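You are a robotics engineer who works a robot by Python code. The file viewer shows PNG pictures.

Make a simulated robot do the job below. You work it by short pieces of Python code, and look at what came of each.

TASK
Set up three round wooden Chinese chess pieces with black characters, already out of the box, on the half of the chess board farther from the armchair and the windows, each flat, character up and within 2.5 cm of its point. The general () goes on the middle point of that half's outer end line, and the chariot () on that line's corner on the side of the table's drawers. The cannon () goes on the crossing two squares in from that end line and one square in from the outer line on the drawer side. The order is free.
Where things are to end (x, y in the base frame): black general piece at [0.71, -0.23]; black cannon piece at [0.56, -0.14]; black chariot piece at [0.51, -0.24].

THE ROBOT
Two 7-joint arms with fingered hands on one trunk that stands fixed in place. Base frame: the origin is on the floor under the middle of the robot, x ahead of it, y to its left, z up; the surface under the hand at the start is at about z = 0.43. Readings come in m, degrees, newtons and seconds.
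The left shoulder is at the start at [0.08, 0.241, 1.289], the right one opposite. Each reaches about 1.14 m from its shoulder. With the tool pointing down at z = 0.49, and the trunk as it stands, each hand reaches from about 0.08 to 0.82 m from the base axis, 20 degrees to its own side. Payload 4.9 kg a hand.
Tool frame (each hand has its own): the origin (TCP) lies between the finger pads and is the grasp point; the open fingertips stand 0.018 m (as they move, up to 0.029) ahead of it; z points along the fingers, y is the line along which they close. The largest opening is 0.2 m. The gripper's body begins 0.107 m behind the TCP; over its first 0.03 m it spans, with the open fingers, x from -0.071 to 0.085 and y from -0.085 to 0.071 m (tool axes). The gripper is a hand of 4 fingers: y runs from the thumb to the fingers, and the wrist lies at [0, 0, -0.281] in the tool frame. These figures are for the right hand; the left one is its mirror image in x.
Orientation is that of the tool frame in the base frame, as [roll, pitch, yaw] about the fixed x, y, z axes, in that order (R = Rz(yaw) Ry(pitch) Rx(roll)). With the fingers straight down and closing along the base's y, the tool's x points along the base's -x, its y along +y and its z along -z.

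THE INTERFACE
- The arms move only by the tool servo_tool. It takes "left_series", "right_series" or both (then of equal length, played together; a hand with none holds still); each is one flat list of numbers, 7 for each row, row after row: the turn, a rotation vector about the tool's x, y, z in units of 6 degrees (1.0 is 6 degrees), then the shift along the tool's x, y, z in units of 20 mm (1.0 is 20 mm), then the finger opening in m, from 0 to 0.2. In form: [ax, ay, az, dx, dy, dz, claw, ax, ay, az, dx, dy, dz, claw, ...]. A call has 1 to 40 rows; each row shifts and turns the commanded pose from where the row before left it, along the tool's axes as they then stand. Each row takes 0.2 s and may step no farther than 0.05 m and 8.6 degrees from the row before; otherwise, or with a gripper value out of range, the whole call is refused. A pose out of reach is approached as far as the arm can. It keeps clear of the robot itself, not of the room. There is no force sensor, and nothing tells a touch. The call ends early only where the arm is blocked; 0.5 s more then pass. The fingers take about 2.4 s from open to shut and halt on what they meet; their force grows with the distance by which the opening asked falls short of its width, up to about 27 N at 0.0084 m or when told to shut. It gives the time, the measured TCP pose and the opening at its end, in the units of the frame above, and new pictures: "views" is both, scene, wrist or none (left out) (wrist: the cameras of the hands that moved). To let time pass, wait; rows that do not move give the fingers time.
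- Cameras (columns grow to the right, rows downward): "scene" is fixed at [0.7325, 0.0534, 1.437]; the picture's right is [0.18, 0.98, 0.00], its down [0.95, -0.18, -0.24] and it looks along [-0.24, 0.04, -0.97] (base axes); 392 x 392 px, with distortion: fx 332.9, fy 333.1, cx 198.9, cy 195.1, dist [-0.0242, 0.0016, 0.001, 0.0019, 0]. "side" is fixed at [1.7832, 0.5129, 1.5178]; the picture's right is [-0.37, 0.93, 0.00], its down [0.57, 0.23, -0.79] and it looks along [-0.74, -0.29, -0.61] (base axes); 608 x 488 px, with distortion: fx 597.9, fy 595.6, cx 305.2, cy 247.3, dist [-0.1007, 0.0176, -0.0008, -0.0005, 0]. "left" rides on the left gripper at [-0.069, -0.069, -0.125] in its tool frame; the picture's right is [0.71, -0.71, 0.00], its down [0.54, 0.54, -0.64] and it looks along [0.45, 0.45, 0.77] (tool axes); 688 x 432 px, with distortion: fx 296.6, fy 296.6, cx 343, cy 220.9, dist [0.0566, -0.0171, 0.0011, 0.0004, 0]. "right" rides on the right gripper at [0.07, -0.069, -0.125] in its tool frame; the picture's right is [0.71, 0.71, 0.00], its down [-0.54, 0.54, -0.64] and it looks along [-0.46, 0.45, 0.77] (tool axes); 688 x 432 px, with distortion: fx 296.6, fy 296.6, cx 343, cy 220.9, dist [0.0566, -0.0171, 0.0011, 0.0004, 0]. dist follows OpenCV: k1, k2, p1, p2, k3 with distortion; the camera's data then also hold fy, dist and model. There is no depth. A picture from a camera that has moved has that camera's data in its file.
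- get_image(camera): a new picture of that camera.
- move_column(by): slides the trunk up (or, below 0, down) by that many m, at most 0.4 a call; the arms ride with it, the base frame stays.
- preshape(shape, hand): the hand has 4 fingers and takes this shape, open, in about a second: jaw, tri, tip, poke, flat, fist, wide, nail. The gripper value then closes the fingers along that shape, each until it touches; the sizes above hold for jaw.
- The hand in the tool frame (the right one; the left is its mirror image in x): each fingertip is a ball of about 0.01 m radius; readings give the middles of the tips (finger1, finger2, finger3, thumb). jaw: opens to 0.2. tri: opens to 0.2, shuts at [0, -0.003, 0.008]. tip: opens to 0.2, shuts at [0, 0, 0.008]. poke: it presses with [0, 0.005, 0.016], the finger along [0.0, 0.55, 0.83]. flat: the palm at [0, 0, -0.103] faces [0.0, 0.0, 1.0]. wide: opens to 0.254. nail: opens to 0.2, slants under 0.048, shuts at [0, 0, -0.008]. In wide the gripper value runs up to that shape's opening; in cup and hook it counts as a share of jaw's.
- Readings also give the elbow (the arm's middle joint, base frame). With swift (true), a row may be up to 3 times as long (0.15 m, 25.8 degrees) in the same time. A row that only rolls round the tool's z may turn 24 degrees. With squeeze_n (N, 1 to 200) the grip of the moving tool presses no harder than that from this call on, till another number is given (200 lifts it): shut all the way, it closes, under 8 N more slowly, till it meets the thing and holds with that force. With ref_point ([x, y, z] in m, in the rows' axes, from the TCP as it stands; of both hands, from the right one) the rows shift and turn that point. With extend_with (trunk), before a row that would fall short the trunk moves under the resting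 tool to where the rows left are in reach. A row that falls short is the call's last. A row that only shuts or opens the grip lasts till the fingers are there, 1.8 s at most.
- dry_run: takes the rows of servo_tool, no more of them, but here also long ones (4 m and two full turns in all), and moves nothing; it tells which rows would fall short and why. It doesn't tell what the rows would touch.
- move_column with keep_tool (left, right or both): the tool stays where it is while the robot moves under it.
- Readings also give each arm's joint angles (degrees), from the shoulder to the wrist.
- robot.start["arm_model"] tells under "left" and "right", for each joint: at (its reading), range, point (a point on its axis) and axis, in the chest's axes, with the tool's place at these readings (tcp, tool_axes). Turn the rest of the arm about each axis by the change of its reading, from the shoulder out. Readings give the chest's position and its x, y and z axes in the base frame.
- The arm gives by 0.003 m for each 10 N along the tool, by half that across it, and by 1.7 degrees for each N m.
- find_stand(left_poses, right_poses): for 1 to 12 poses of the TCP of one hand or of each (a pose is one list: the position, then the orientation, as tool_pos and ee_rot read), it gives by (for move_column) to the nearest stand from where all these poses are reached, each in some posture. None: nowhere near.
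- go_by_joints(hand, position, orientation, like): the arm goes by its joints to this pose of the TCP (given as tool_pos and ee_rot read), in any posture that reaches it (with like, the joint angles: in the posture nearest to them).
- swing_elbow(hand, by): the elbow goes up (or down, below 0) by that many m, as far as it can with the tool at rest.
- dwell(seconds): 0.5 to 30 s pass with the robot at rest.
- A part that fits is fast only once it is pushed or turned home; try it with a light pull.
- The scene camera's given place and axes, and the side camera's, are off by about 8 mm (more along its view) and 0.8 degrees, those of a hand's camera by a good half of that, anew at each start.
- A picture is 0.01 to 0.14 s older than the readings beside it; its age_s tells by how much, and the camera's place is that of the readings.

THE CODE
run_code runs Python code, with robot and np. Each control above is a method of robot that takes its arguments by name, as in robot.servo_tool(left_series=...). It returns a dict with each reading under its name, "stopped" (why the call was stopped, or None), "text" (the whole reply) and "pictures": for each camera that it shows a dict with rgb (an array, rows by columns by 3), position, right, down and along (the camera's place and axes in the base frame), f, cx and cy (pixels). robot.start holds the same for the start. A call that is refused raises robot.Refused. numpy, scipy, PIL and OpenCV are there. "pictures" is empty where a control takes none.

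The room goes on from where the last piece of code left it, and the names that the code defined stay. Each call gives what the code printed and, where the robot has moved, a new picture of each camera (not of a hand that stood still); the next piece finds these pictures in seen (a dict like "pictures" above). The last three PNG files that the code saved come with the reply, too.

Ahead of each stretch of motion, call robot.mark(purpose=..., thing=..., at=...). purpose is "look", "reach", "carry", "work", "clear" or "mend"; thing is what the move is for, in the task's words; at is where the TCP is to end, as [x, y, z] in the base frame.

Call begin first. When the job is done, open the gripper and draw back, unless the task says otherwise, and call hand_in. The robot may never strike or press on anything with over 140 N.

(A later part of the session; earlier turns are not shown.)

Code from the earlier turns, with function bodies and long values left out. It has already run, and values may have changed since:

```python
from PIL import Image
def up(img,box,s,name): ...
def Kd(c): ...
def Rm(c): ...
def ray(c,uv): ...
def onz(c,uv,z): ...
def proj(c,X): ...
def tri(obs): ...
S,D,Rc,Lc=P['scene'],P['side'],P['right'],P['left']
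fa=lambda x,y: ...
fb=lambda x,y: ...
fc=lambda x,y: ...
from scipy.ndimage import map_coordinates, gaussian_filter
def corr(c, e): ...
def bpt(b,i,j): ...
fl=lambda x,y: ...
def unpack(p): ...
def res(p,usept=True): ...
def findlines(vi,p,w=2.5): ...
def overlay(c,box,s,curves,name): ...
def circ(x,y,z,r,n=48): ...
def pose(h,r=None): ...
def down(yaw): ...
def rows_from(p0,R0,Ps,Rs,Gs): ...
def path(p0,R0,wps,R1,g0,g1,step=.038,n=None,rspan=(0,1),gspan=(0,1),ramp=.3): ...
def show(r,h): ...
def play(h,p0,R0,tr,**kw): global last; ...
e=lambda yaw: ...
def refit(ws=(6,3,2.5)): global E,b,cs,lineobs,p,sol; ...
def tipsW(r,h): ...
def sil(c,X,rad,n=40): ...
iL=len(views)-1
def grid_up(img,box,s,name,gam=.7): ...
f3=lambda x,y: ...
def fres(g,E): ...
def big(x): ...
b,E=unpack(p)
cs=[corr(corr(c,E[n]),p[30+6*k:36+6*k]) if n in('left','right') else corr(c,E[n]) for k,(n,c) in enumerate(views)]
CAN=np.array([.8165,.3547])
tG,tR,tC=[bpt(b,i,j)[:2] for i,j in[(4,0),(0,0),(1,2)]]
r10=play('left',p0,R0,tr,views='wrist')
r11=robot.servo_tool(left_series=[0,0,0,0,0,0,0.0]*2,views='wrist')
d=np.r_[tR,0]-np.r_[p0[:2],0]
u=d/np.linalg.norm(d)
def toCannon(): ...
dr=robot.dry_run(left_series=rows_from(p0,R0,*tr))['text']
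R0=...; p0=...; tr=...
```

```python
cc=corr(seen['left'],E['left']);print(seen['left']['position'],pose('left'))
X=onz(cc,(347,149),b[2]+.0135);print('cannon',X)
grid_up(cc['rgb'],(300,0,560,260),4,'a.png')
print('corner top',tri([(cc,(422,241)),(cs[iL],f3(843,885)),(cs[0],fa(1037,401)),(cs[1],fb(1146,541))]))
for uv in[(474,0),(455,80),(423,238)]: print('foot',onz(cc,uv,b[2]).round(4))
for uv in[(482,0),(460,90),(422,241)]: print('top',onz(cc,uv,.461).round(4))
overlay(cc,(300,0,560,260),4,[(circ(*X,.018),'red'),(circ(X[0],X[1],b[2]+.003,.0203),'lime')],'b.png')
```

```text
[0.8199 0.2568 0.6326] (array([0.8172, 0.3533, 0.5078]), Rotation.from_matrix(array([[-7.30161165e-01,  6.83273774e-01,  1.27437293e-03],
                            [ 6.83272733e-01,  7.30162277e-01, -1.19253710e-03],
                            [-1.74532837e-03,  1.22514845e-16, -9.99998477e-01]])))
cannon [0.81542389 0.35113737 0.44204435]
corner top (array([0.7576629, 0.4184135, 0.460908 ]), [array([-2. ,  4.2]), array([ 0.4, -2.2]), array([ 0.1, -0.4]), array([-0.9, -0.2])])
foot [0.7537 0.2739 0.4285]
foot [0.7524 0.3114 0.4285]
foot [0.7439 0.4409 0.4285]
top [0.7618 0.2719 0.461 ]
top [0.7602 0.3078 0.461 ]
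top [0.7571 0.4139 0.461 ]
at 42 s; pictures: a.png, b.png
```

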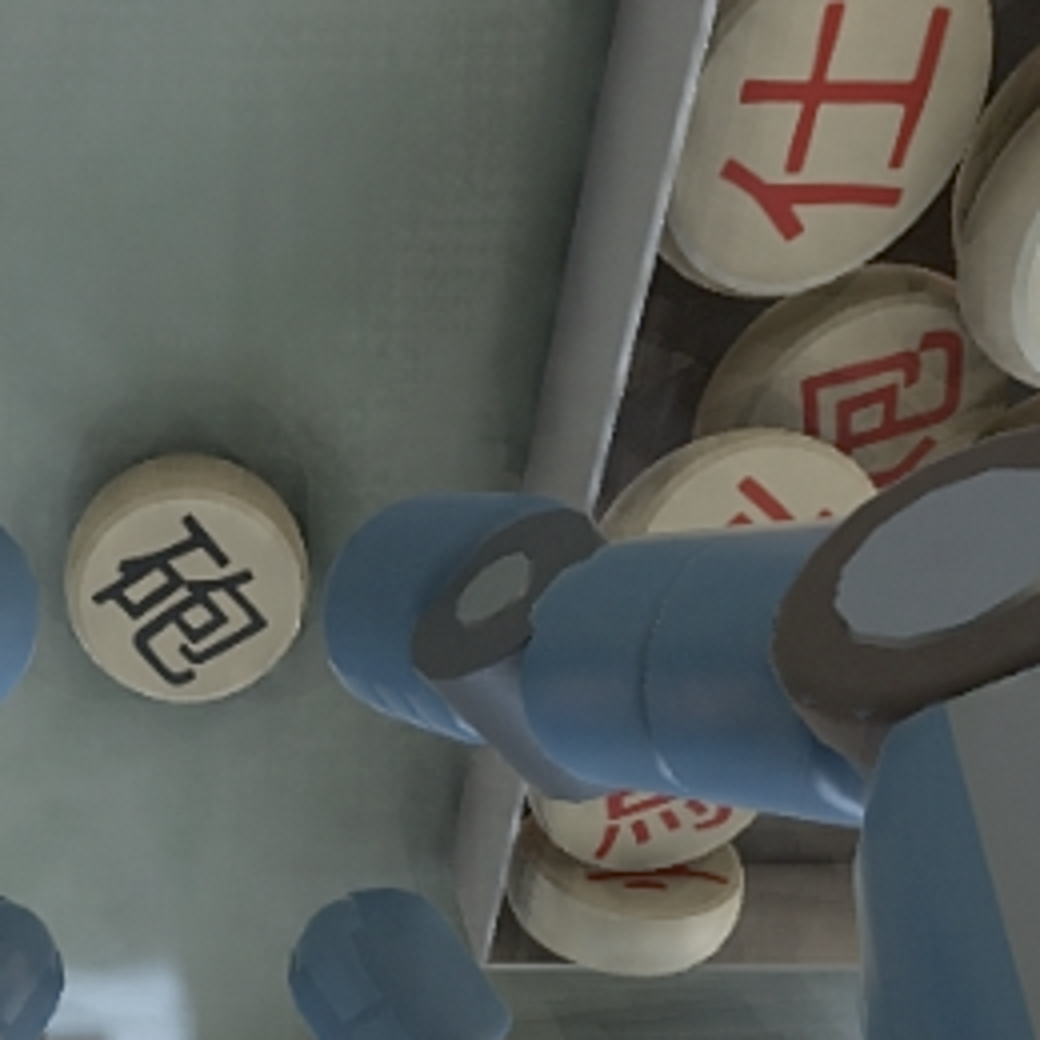

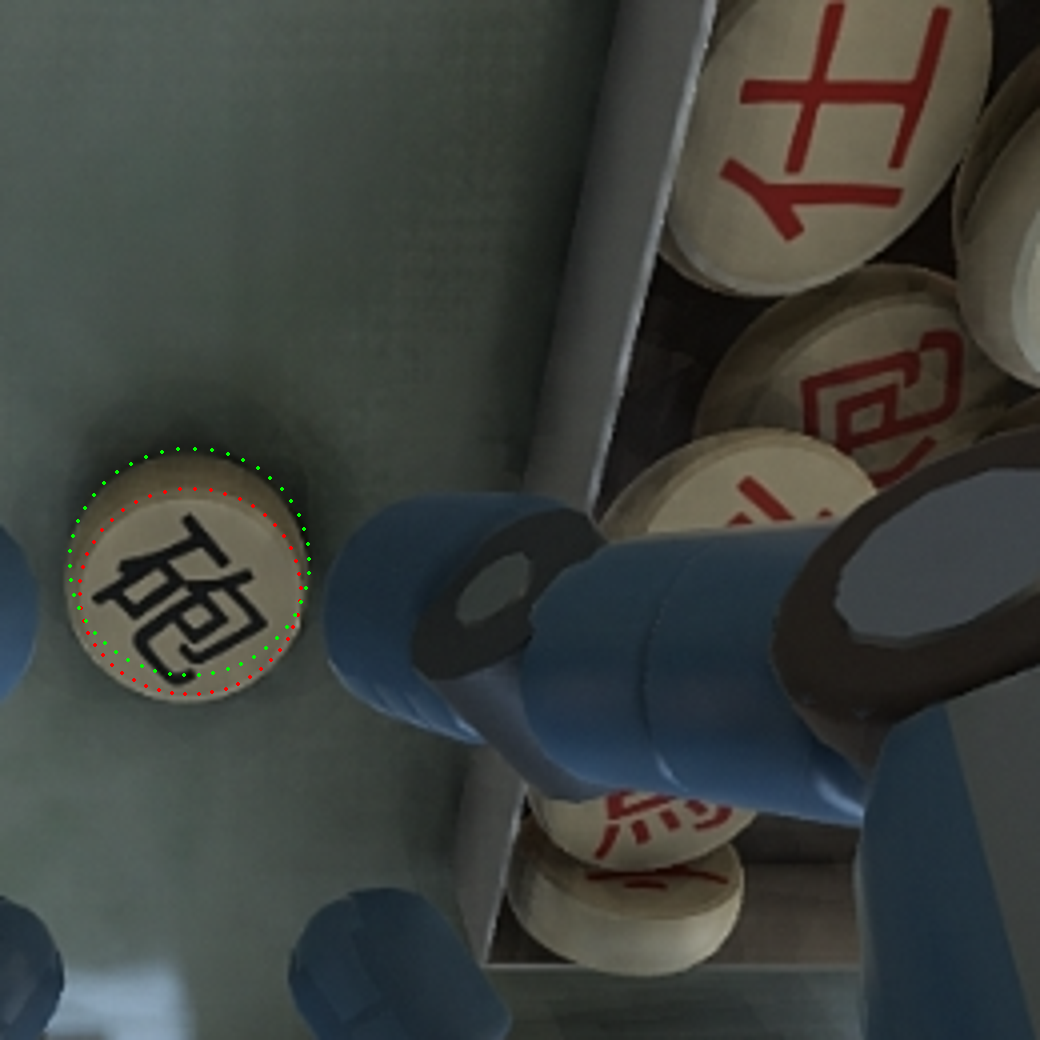

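```python
p0,R0=pose('left')
T=np.array([.8180,.3523,.4490])
tr=path(p0,R0,[[T[0],T[1],.472]],down(-43),.055,.051,n=4,ramp=.4,gspan=(0,.2))
r16=play('left',p0,R0,tr,views='wrist')
up(r16['pictures']['left']['rgb'],(245,90,485,290),4,'a.png')
if r16['stopped'] is None:
    p0,R0=pose('left')
    r17=play('left',p0,R0,path(p0,R0,[T],down(-43),.051,.051,n=5,ramp=.4),views='wrist')
    up(r17['pictures']['left']['rgb'],(245,90,485,290),4,'b.png')
    if r17['stopped'] is None and np.linalg.norm(np.array(r17['left_tool_pos'])-T)<.003:
        r18=robot.servo_tool(left_series=[0,0,0,0,0,0,0.0]*3,views='wrist');last=r18;show(r18,'left')
        up(r18['pictures']['left']['rgb'],(245,90,485,290),4,'c.png')
```

```text
stopped None t 43.7 [0.8179, 0.3535, 0.4695] [180.0, 0.1, 136.9] w 0.0487 
 tips [[-0.0349, 0.0005, 0.0087], [0.0001, 0.0352, 0.0081], [0.0355, 0.0003, 0.0084], [0.0, -0.0351, 0.0097]] 
 q [10.4, 42.6, -4.1, 44.1, 2.8, -86.4, 39.4] elbow [0.4083, 0.2987, 0.8186] chest [0.005, -0.0023, 1.1186]
stopped None t 45.1 [0.8175, 0.3521, 0.451] [180.0, 0.1, 136.9] w 0.0487 
 tips [[-0.0349, 0.0005, 0.0087], [0.0001, 0.0352, 0.0081], [0.0355, 0.0003, 0.0084], [0.0, -0.0351, 0.0097]] 
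 q [10.1, 43.4, -4.1, 40.1, 2.8, -83.1, 39.4] elbow [0.4129, 0.2955, 0.8226] chest [0.005, -0.0023, 1.1186]
stopped None t 47.6 [0.817, 0.352, 0.4521] [180.0, 0.1, 136.9] w 0.0 
 tips [[-0.0115, 0.0011, 0.0093], [-0.0003, 0.0116, 0.0084], [0.0111, 0.0012, 0.0092], [0.0002, -0.0091, 0.0097]] 
 q [10.1, 43.4, -4.0, 40.2, 2.8, -83.2, 39.4] elbow [0.4136, 0.2944, 0.8244] chest [0.0047, -0.0024, 1.1186]
at 48 s; pictures: scene, left, side, a.png, b.png, c.png
```

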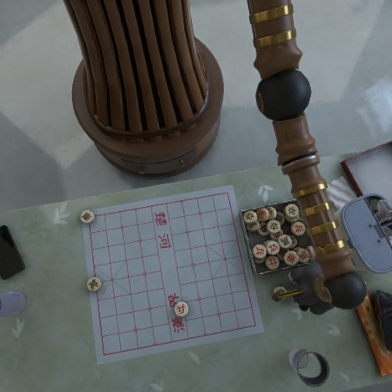

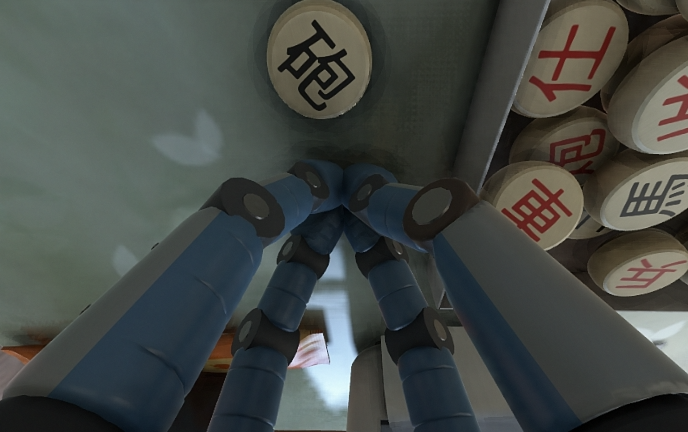

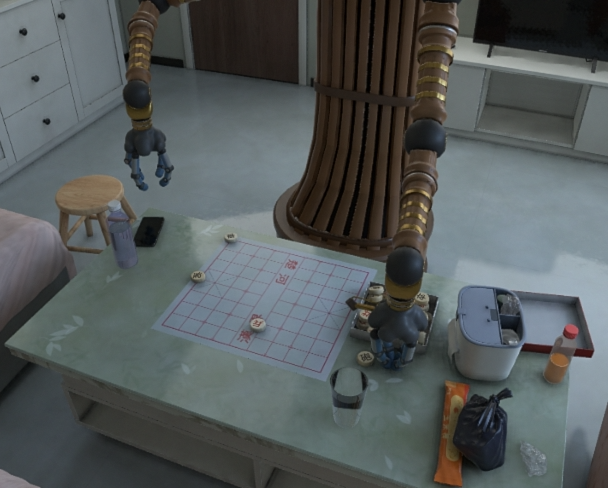

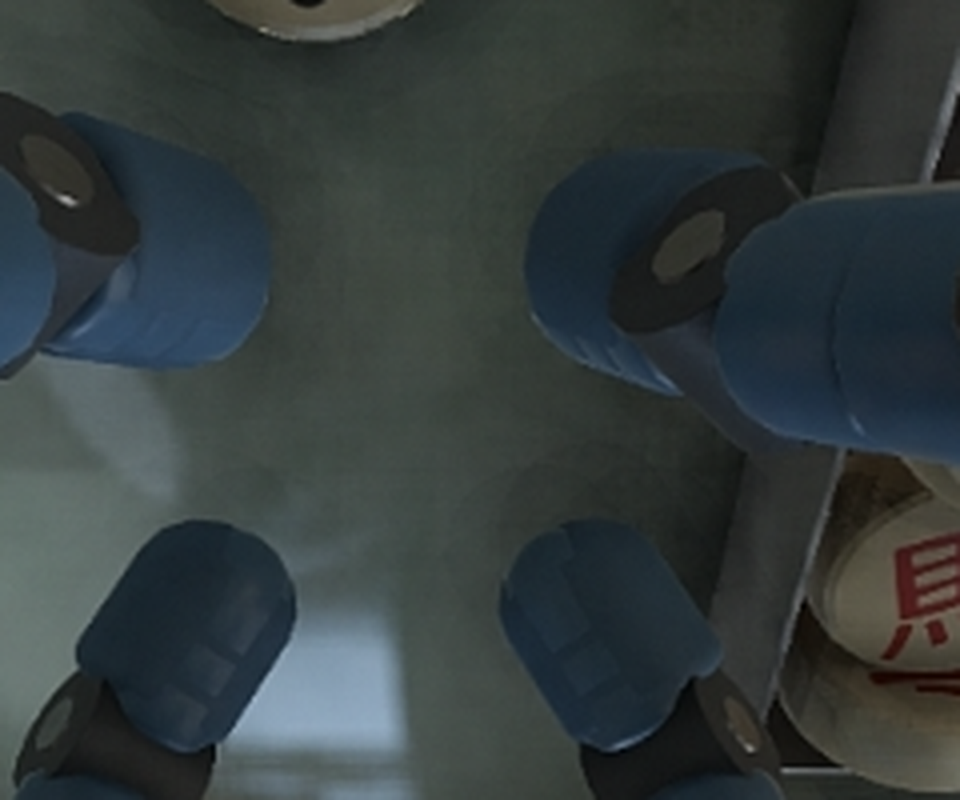

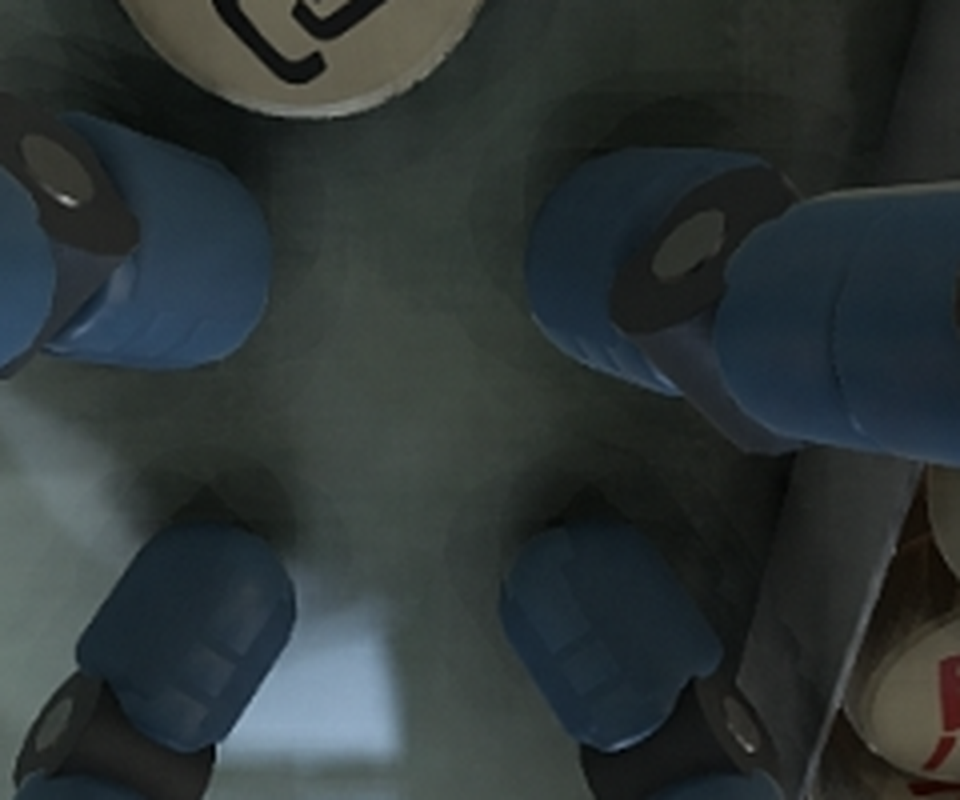

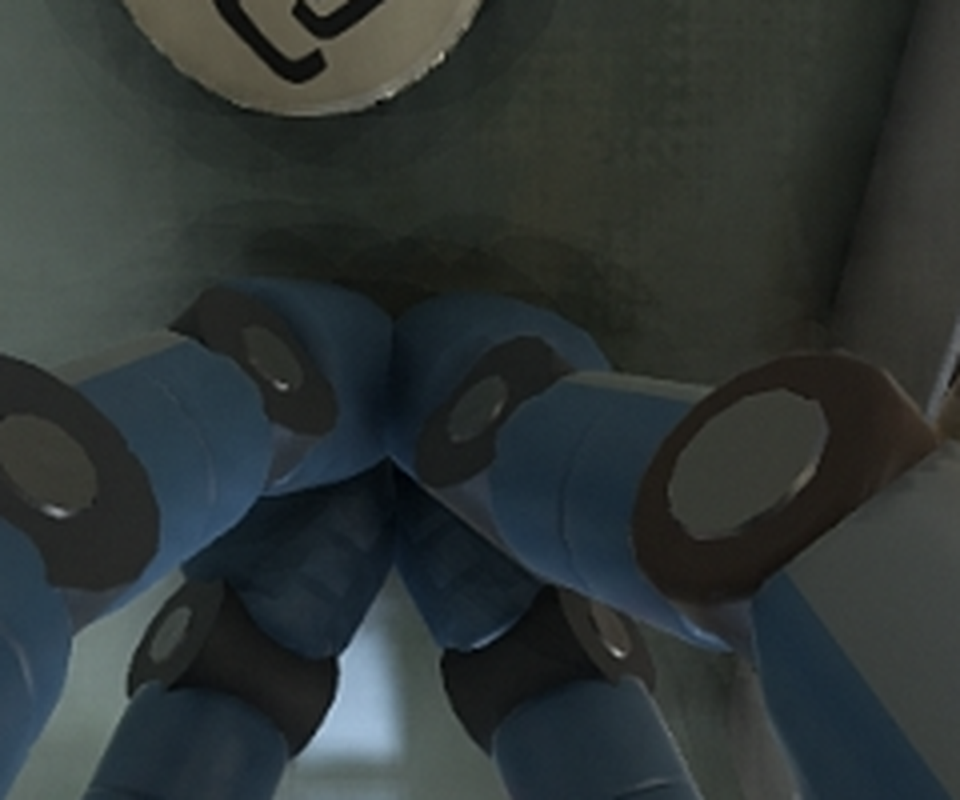

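```python
for r in (r16,r17,r18):
    c=corr(r['pictures']['left'],E['left']);print(r['clock'],r['pictures']['left']['age_s'])
cc=corr(seen['left'],E['left'])
X=onz(cc,(318,66),b[2]+.0135);print('cannon',X)
overlay(cc,(220,0,580,260),3,[(circ(*X,.018),'red'),(circ(X[0],X[1],b[2]+.003,.0203),'lime')],'b.png')
c16=corr(r16['pictures']['left'],E['left'])
overlay(c16,(220,0,580,260),3,[(circ(*X,.018),'red'),(circ(X[0],X[1],b[2]+.003,.0203),'lime')],'a.png')
for uv in[(549,0),(512,108),(483,185)]: print('top',onz(cc,uv,.461).round(4))
for uv in[(500,0),(475,90),(455,165)]: print('foot',onz(cc,uv,b[2]).round(4))
im=np.hstack([S['rgb'][180:392,200:392],seen['scene']['rgb'][180:392,200:392]]);up(im,(0,0,384,212),4,'c.png')
print(tri([(cc,(318,66)),(cs[1],(365.5,356.5))]))
```

```text
43.7 0.021
45.1 0.019
47.6 0.015
cannon [0.8299045  0.28974022 0.44204435]
top [0.7642 0.2674 0.461 ]
top [0.7622 0.2967 0.461 ]
top [0.7612 0.3279 0.461 ]
foot [0.7641 0.2695 0.4285]
foot [0.7628 0.3003 0.4285]
foot [0.7609 0.3368 0.4285]
(array([0.82958214, 0.29048194, 0.44210946]), [array([0.9, 2.3]), array([-0.3,  0.1])])
at 48 s; pictures: b.png, a.png, c.png
```

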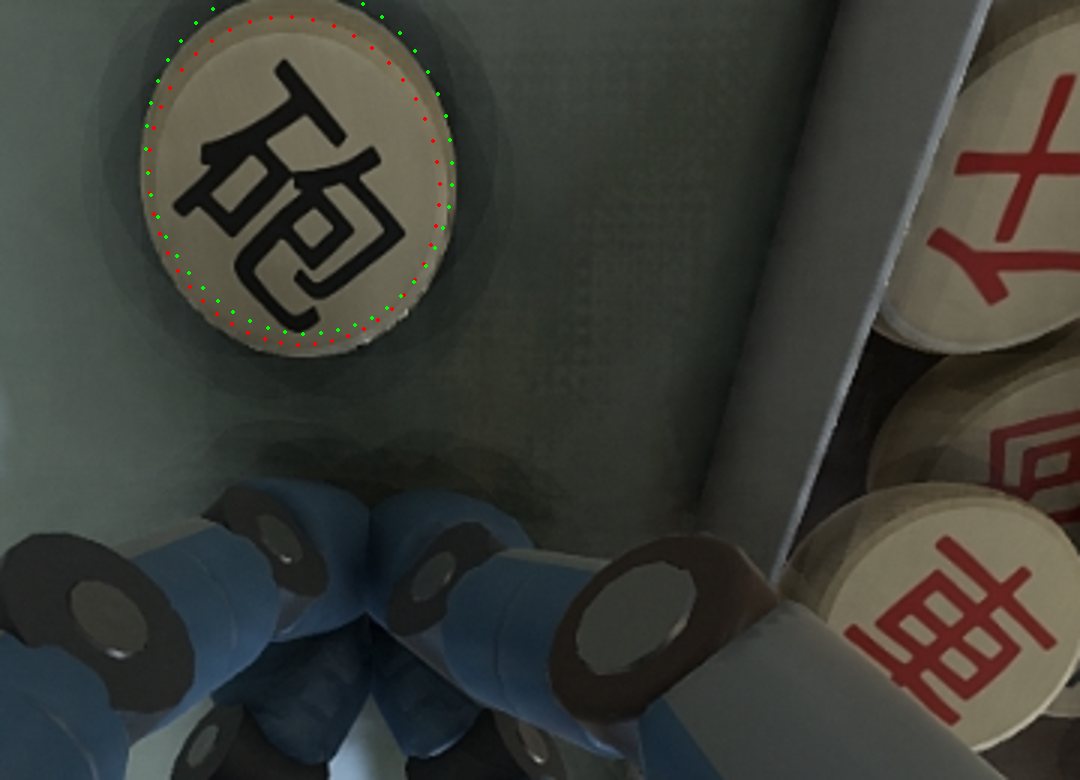

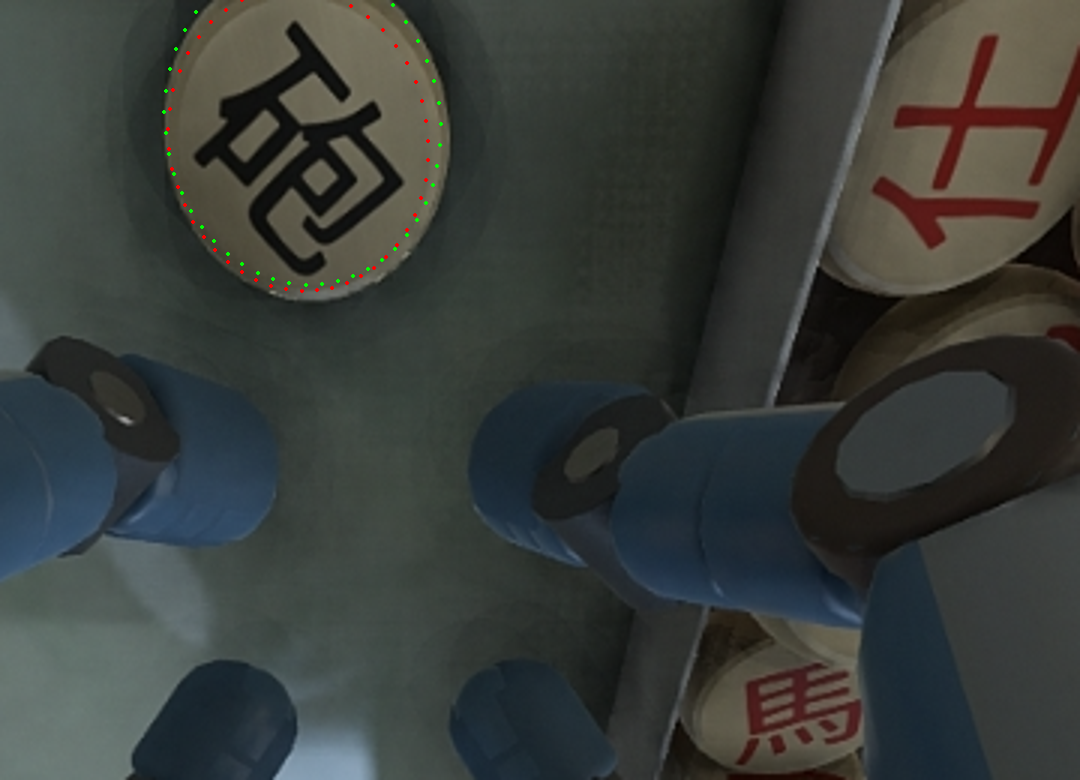

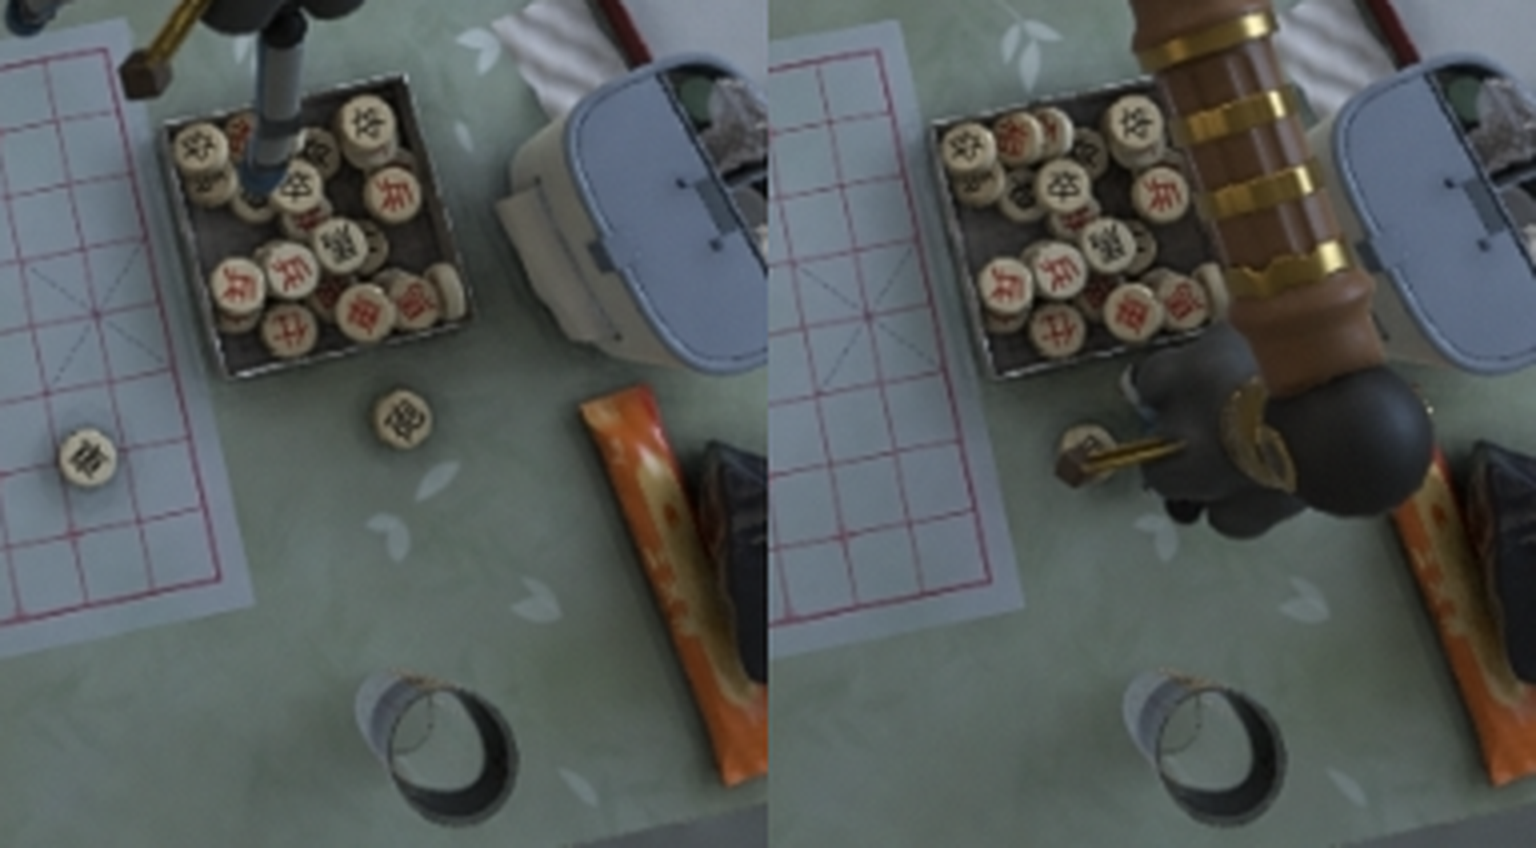

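```python
CAN=np.array([.8292,.2908])
p0,R0=pose('left')
tr=path(p0,R0,[p0+[.002,-.006,.022],[.824,.322,.486],[CAN[0],CAN[1]+.005,.481],[*CAN,.473]],down(-43),0,.06,n=9,gspan=(0,.55),ramp=.35)
dr=robot.dry_run(left_series=rows_from(p0,R0,tr[0]+[np.r_[CAN,.448]],tr[1]+[down(-43)],tr[2]+[.06]))['text'];print(dr)
if dr.startswith('every row'):
    robot.mark(purpose='mend',thing='black cannon piece',at=[float(CAN[0]),float(CAN[1]),.449])
    r19=play('left',p0,R0,tr,views='wrist')
    cc=corr(r19['pictures']['left'],E['left'])
    overlay(cc,(235,95,475,295),4,[(circ(*CAN,.442,.018),'red'),(circ(*CAN,b[2]+.003,.0203),'lime')],'a.png')
```

```text
every row is in reach
left fingertips at the last pose, as now bent (base frame): [[0.838, 0.285, 0.436], [0.839, 0.3, 0.437], [0.824, 0.299, 0.436], [0.824, 0.285, 0.436]]
stopped None t 51.9 [0.831, 0.291, 0.4696] [179.8, -0.3, 137.5] w 0.0604 
 tips [[-0.0402, 0.0004, 0.0082], [0.0002, 0.0387, 0.0078], [0.0396, -0.0001, 0.0075], [-0.0004, -0.0393, 0.0074]] 
 q [5.3, 44.1, -4.1, 41.5, 2.6, -85.4, 44.9] elbow [0.4196, 0.2663, 0.8273] chest [0.0051, -0.0025, 1.1186]
at 52 s; pictures: scene, left, side, a.png
```

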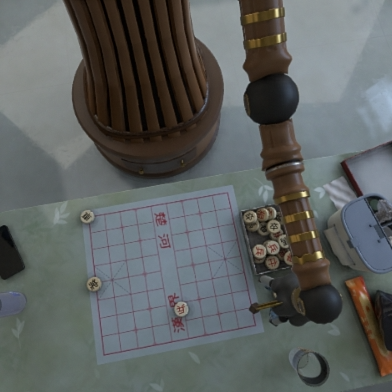

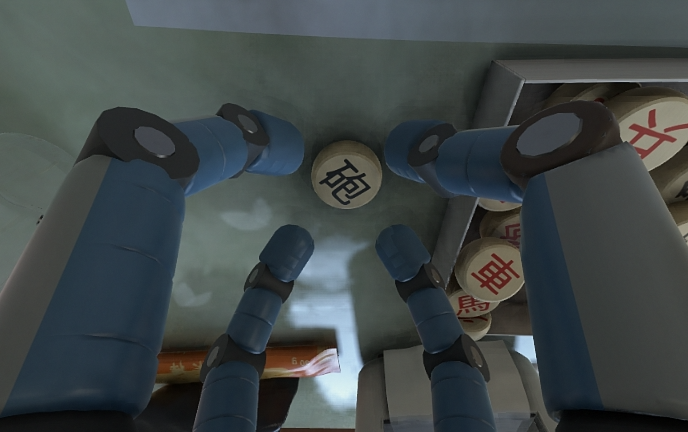

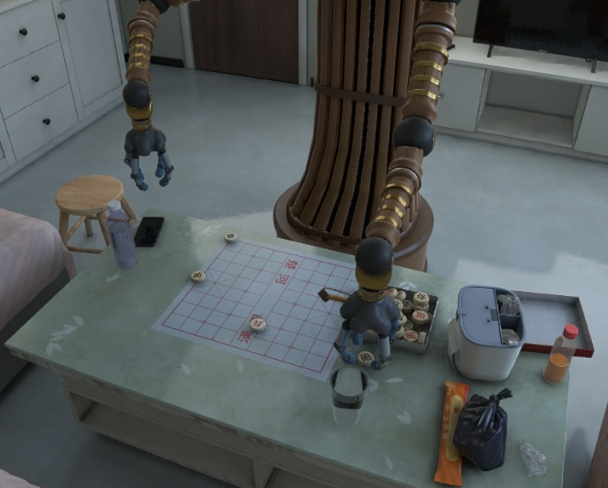

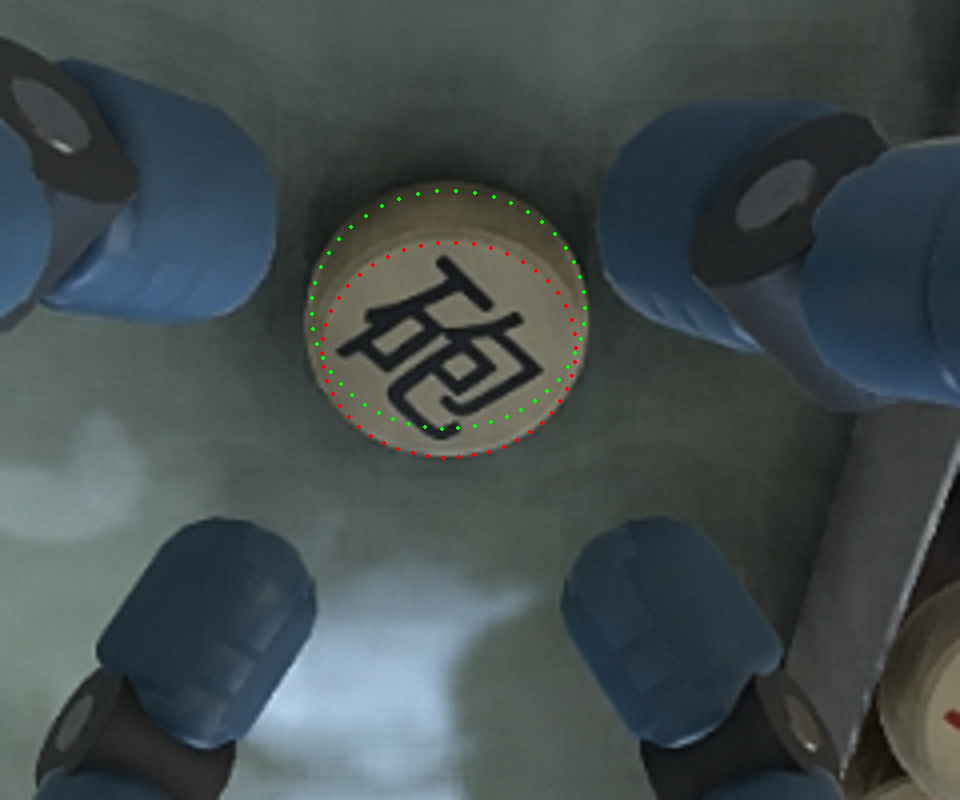

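```python
def piece_there(r):
    im=r['pictures']['left']['rgb'].astype(float)[180:226,322:368]
    return float(((im[...,0]-im[...,2])>10).mean())
print('ref',piece_there(r10),piece_there(r17))
p0,R0=pose('left')
T=np.array([.8298,.2905,.4495])
r20=play('left',p0,R0,path(p0,R0,[T],down(-43),.06,.06,n=5,ramp=.4),views='wrist')
up(r20['pictures']['left']['rgb'],(245,90,485,290),4,'a.png');print(piece_there(r20))
if r20['stopped'] is None and piece_there(r20)>.4:
    r21=robot.servo_tool(left_series=[0,0,0,0,0,0,0.0]*3,views='wrist');last=r21;show(r21,'left')
    up(r21['pictures']['left']['rgb'],(245,90,485,290),4,'b.png')
    if .029<r21['left_grip_width']<.038:
        robot.mark(purpose='carry',thing='black cannon piece',at=[float(tC[0]),float(tC[1]),.45])
        p0,R0=pose('left')
        r22=play('left',p0,R0,path(p0,R0,[[p0[0],p0[1],.48]],R0,0,0,n=4,ramp=.3),views='wrist')
        up(r22['pictures']['left']['rgb'],(245,90,485,290),4,'c.png')
```

```text
ref 0.0330812854442344 0.0
stopped None t 53.2 [0.8292, 0.291, 0.4509] [180.0, 0.2, 136.9] w 0.0604 
 tips [[-0.0402, 0.0004, 0.0082], [0.0002, 0.0387, 0.0078], [0.0396, -0.0001, 0.0075], [-0.0004, -0.0393, 0.0074]] 
 q [5.3, 44.9, -3.8, 37.3, 3.0, -81.8, 43.9] elbow [0.4235, 0.272, 0.8333] chest [0.0051, -0.0025, 1.1186]
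0.44612476370510395
stopped None t 54.8 [0.8288, 0.291, 0.4505] [180.0, 0.2, 136.9] w 0.0383 
 tips [[-0.0278, 0.0004, 0.0078], [0.0001, 0.0264, 0.0067], [0.0272, -0.0004, 0.0079], [0.0005, -0.0286, 0.0083]] 
 q [5.3, 44.8, -3.8, 37.4, 3.0, -81.8, 43.9] elbow [0.4224, 0.271, 0.8303] chest [0.0051, -0.0025, 1.1186]
at 55 s; pictures: scene, left, side, a.png, b.png
```

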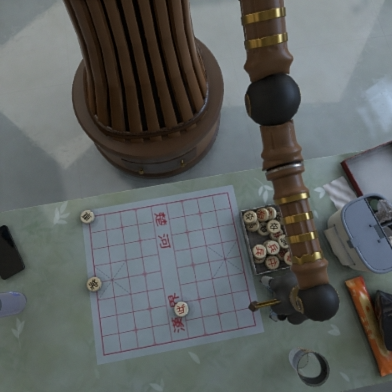

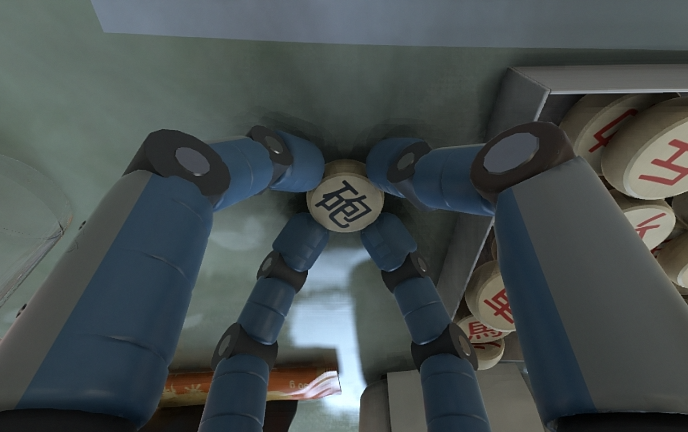

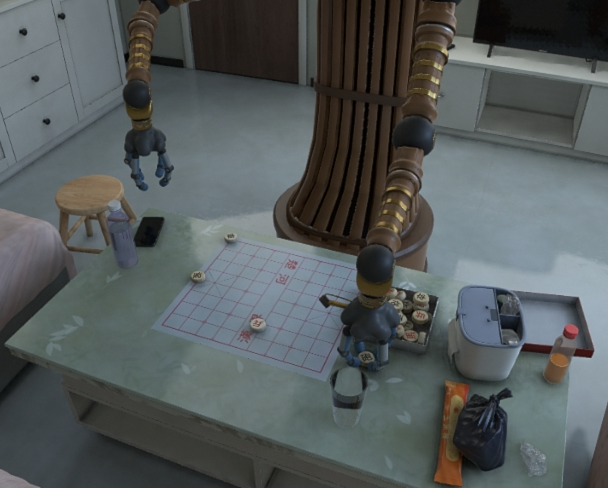

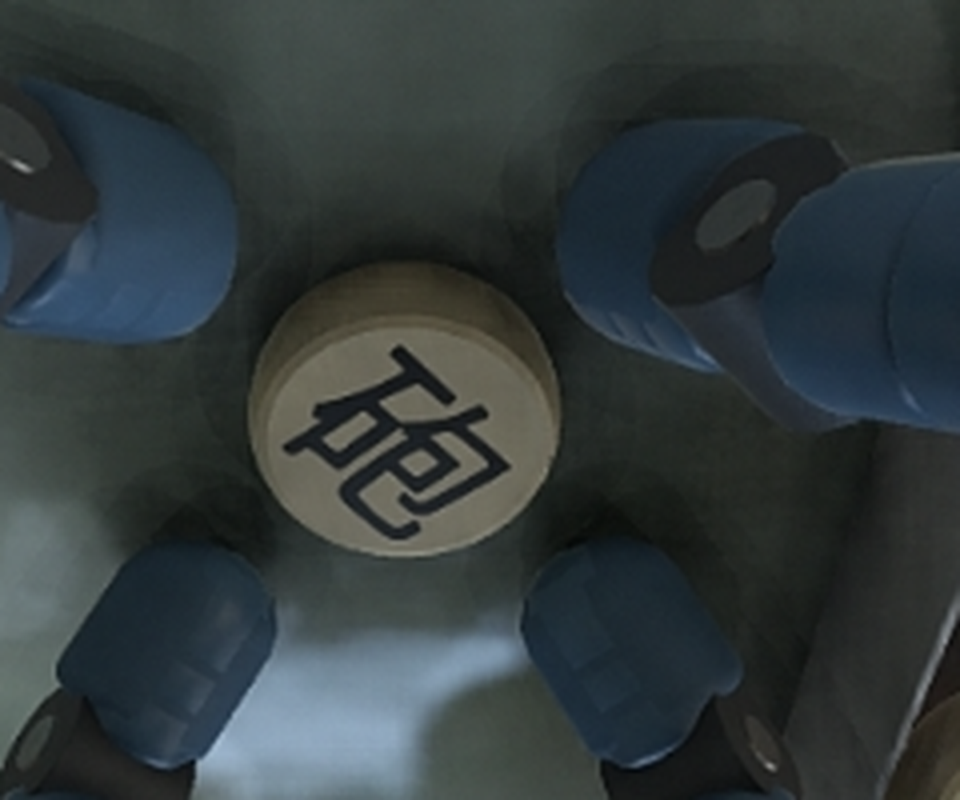

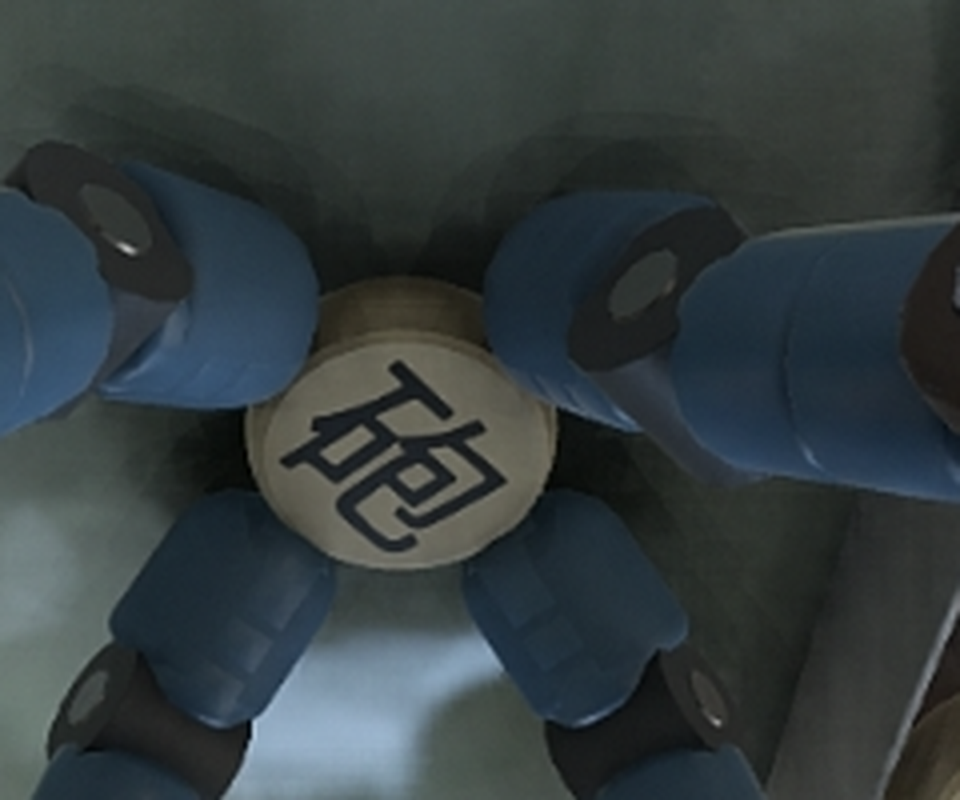

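```python
robot.mark(purpose='carry',thing='black cannon piece',at=[float(tC[0]),float(tC[1]),.45])
p0,R0=pose('left')
r22=play('left',p0,R0,path(p0,R0,[[p0[0],p0[1],.485]],R0,0,0,n=5,ramp=.3),views='wrist')
up(r22['pictures']['left']['rgb'],(245,90,485,290),4,'a.png');print(piece_there(r22))
if r22['stopped'] is None and r22['left_grip_width']>.029:
    p0,R0=pose('left')
    d=np.r_[tC,0]-np.r_[p0[:2],0];u=d/np.linalg.norm(d)
    tr=path(p0,R0,[p0+[-.003,-.015,.03],[.80,.215,.535],[.69,.04,.525],np.r_[tC,.495]-u*.025,np.r_[tC,.467]],down(-43),0,0,step=.036,ramp=.25)
    dr=robot.dry_run(left_series=rows_from(p0,R0,*tr))['text'];print(len(tr[0]),dr)
    if dr.startswith('every row'):
        r23=play('left',p0,R0,tr,views='wrist')
        if r23['stopped'] is None and r23['left_grip_width']>.029 and np.linalg.norm(np.array(r23['left_tool_pos'])-[*tC,.467])<.008:
            p0,R0=pose('left')
            r24=play('left',p0,R0,path(p0,R0,[np.r_[tC,.4502]],down(-43),0,0,n=4,ramp=.4))
```

```text
stopped None t 56.2 [0.8287, 0.2906, 0.4836] [180.0, 0.2, 136.9] w 0.0381 
 tips [[-0.0278, 0.0004, 0.0078], [0.0002, 0.0273, 0.0076], [0.0272, -0.0004, 0.0079], [0.0004, -0.0286, 0.0081]] 
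 q [5.5, 43.0, -3.7, 45.4, 2.8, -88.0, 44.1] elbow [0.4129, 0.2697, 0.8203] chest [0.005, -0.0025, 1.1186]
0.45793950850661624
21 every row is in reach
left fingertips at the last pose, as now bent (base frame): [[0.578, -0.158, 0.461], [0.576, -0.12, 0.461], [0.538, -0.121, 0.461], [0.539, -0.16, 0.461]]
stopped None t 60.9 [0.5566, -0.1388, 0.4683] [-179.9, -0.2, 136.9] w 0.0377 
 tips [[-0.0272, -0.0012, 0.0079], [0.0008, 0.0261, 0.0074], [0.0272, -0.0004, 0.0079], [0.0001, -0.0285, 0.0076]] 
 q [-29.6, 20.8, -12.3, 80.3, 4.5, -100.6, 88.8] elbow [0.249, 0.1355, 0.7147] chest [0.0041, -0.0035, 1.1185]
stopped None t 62.0 [0.5596, -0.1397, 0.4515] [179.9, 0.1, 136.9] w 0.0371 
 tips [[-0.0272, -0.0012, 0.0079], [0.0008, 0.0261, 0.0074], [0.0269, -0.0019, 0.008], [0.0001, -0.0285, 0.0076]] 
 q [-29.6, 20.6, -12.3, 78.2, 4.2, -98.0, 88.7] elbow [0.2471, 0.1385, 0.7126] chest [0.0041, -0.0035, 1.1185]
at 62 s; pictures: scene, left, side, a.png
```

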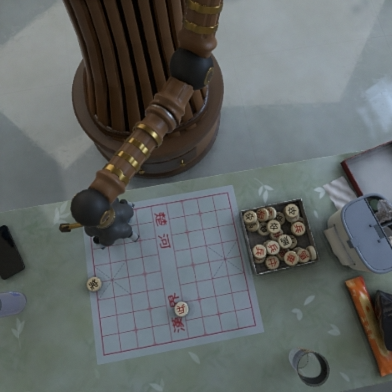

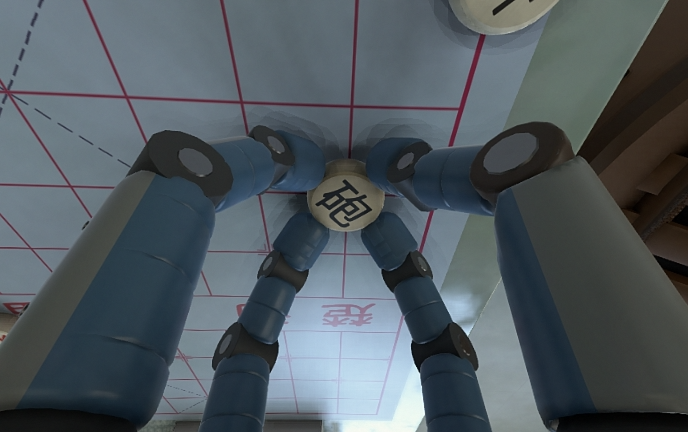

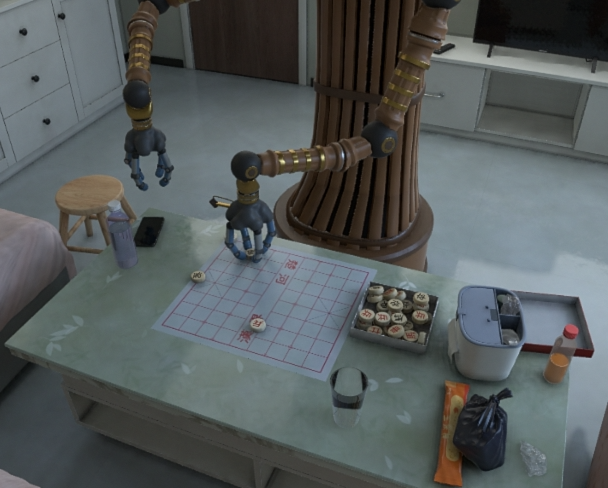

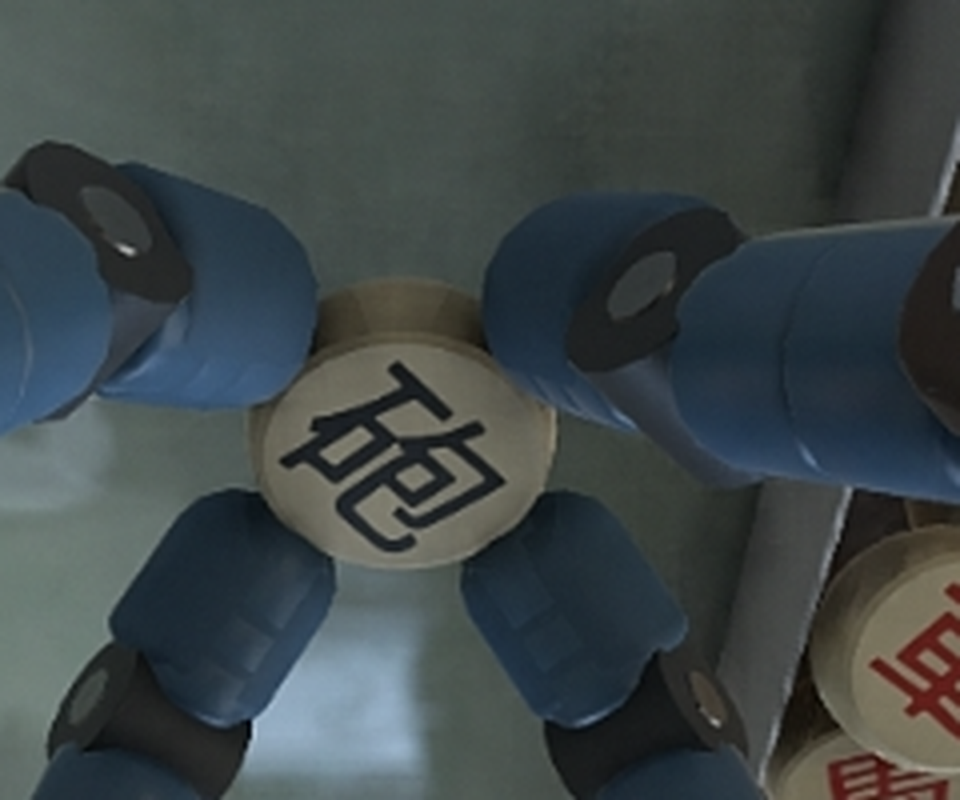

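```python
end=np.array([.66,.10,.59])
def away():
    p0,R0=pose('left')
    return p0,R0,path(p0,R0,[p0+[0,0,.038],[.585,-.085,.535],end],down(-43),.058,.15,step=.042,ramp=.28,gspan=(.35,1))
p0,R0,tr=away()
dr=robot.dry_run(left_series=rows_from(p0,R0,*tr))['text'];print(len(tr[0]),dr,np.array(tr[0]).round(3)[:6],np.round(tr[2],3))
if dr.startswith('every row'):
    robot.mark(purpose='clear',thing='black cannon piece',at=[float(x) for x in end])
    r=robot.servo_tool(left_series=[0,0,0,0,0,0,.058]);last=r;show(r,'left')
    if r['left_grip_width']>.05:
        p0,R0,tr=away()
        r25=play('left',p0,R0,tr)
```

```text
11 every row is in reach
left fingertips at the last pose, as now bent (base frame): [[0.679, 0.081, 0.581], [0.677, 0.119, 0.581], [0.639, 0.118, 0.581], [0.64, 0.079, 0.581]] [[ 0.56  -0.14   0.459]
 [ 0.56  -0.14   0.48 ]
 [ 0.565 -0.128  0.509]
 [ 0.58  -0.097  0.529]
 [ 0.594 -0.063  0.546]
 [ 0.609 -0.029  0.561]] [0.058 0.058 0.058 0.06  0.073 0.086 0.099 0.111 0.124 0.137 0.15 ]
stopped None t 63.4 [0.5596, -0.1397, 0.4516] [179.9, 0.1, 136.9] w 0.0569 
 tips [[-0.0385, 0.0004, 0.0088], [0.0005, 0.0379, 0.0076], [0.0387, -0.0002, 0.0099], [0.0002, -0.0391, 0.0078]] 
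 q [-29.6, 20.6, -12.3, 78.2, 4.2, -98.0, 88.7] elbow [0.2471, 0.1385, 0.7126] chest [0.0041, -0.0034, 1.1185]
stopped None t 66.6 [0.6603, 0.1018, 0.5895] [179.9, 0.2, 136.9] w 0.1462 
 tips [[-0.084, -0.0003, 0.0077], [-0.0001, 0.0845, 0.009], [0.0841, -0.0003, 0.0073], [0.0002, -0.0841, 0.0081]] 
 q [13.9, 25.7, -36.6, 95.0, 16.6, -114.8, 74.0] elbow [0.303, 0.2718, 0.7308] chest [0.0042, -0.0024, 1.1195]
at 67 s; pictures: scene, left, side
```

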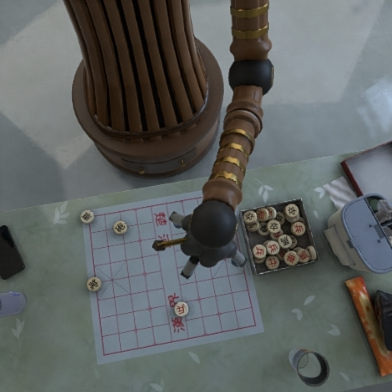

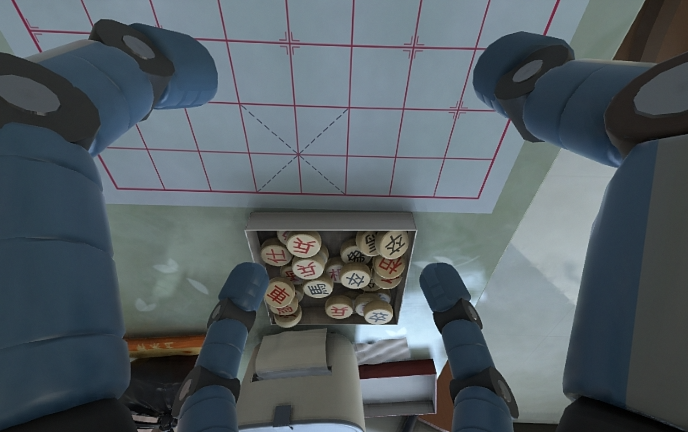

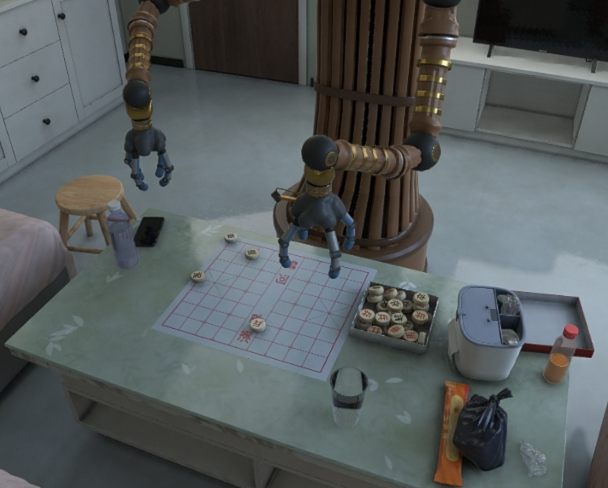

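```python
c0=corr(seen['scene'],E['scene']);c1=corr(seen['side'],E['side'])
for nm,a,bb,t,gv in[('general',(93.5,284),(197.5,274.3),tG,(.71,-.23)),('chariot',(86,216),(230.5,236.3),tR,(.51,-.24)),('cannon',(120,227.5),(251.5,253.3),tC,(.56,-.14))]:
    X,r=tri([(c0,a),(c1,bb)]);print(nm,X.round(4),r,'to point mm',round(1000*np.linalg.norm(X[:2]-t),1),'to given',round(1000*np.linalg.norm(X[:2]-gv),1))
cur=[(circ(*t,.442,.025),'lime') for t in(tG,tR,tC)]
overlay(c0,(65,195,155,305),9,cur,'a.png');overlay(c1,(175,220,285,295),10,cur,'b.png')
df=np.abs(gaussian_filter(seen['side']['rgb'].astype(float),(1,1,0))-gaussian_filter(D['rgb'].astype(float),(1,1,0))).max(2)
Image.fromarray(np.clip(df*5,0,255).astype(np.uint8)).resize((1216,976)).save('c.png')
```

```text
general [ 0.7101 -0.2332  0.4457] [array([-0.1,  0.1]), array([0.1, 0. ])] to point mm 2.8 to given 3.2
chariot [ 0.5072 -0.2355  0.4384] [array([ 0.2, -0.1]), array([-0.2, -0. ])] to point mm 2.7 to given 5.3
cannon [ 0.5603 -0.1388  0.4386] [array([ 0., -0.]), array([-0., -0.])] to point mm 2.1 to given 1.3
at 67 s; pictures: a.png, b.png, c.png
```

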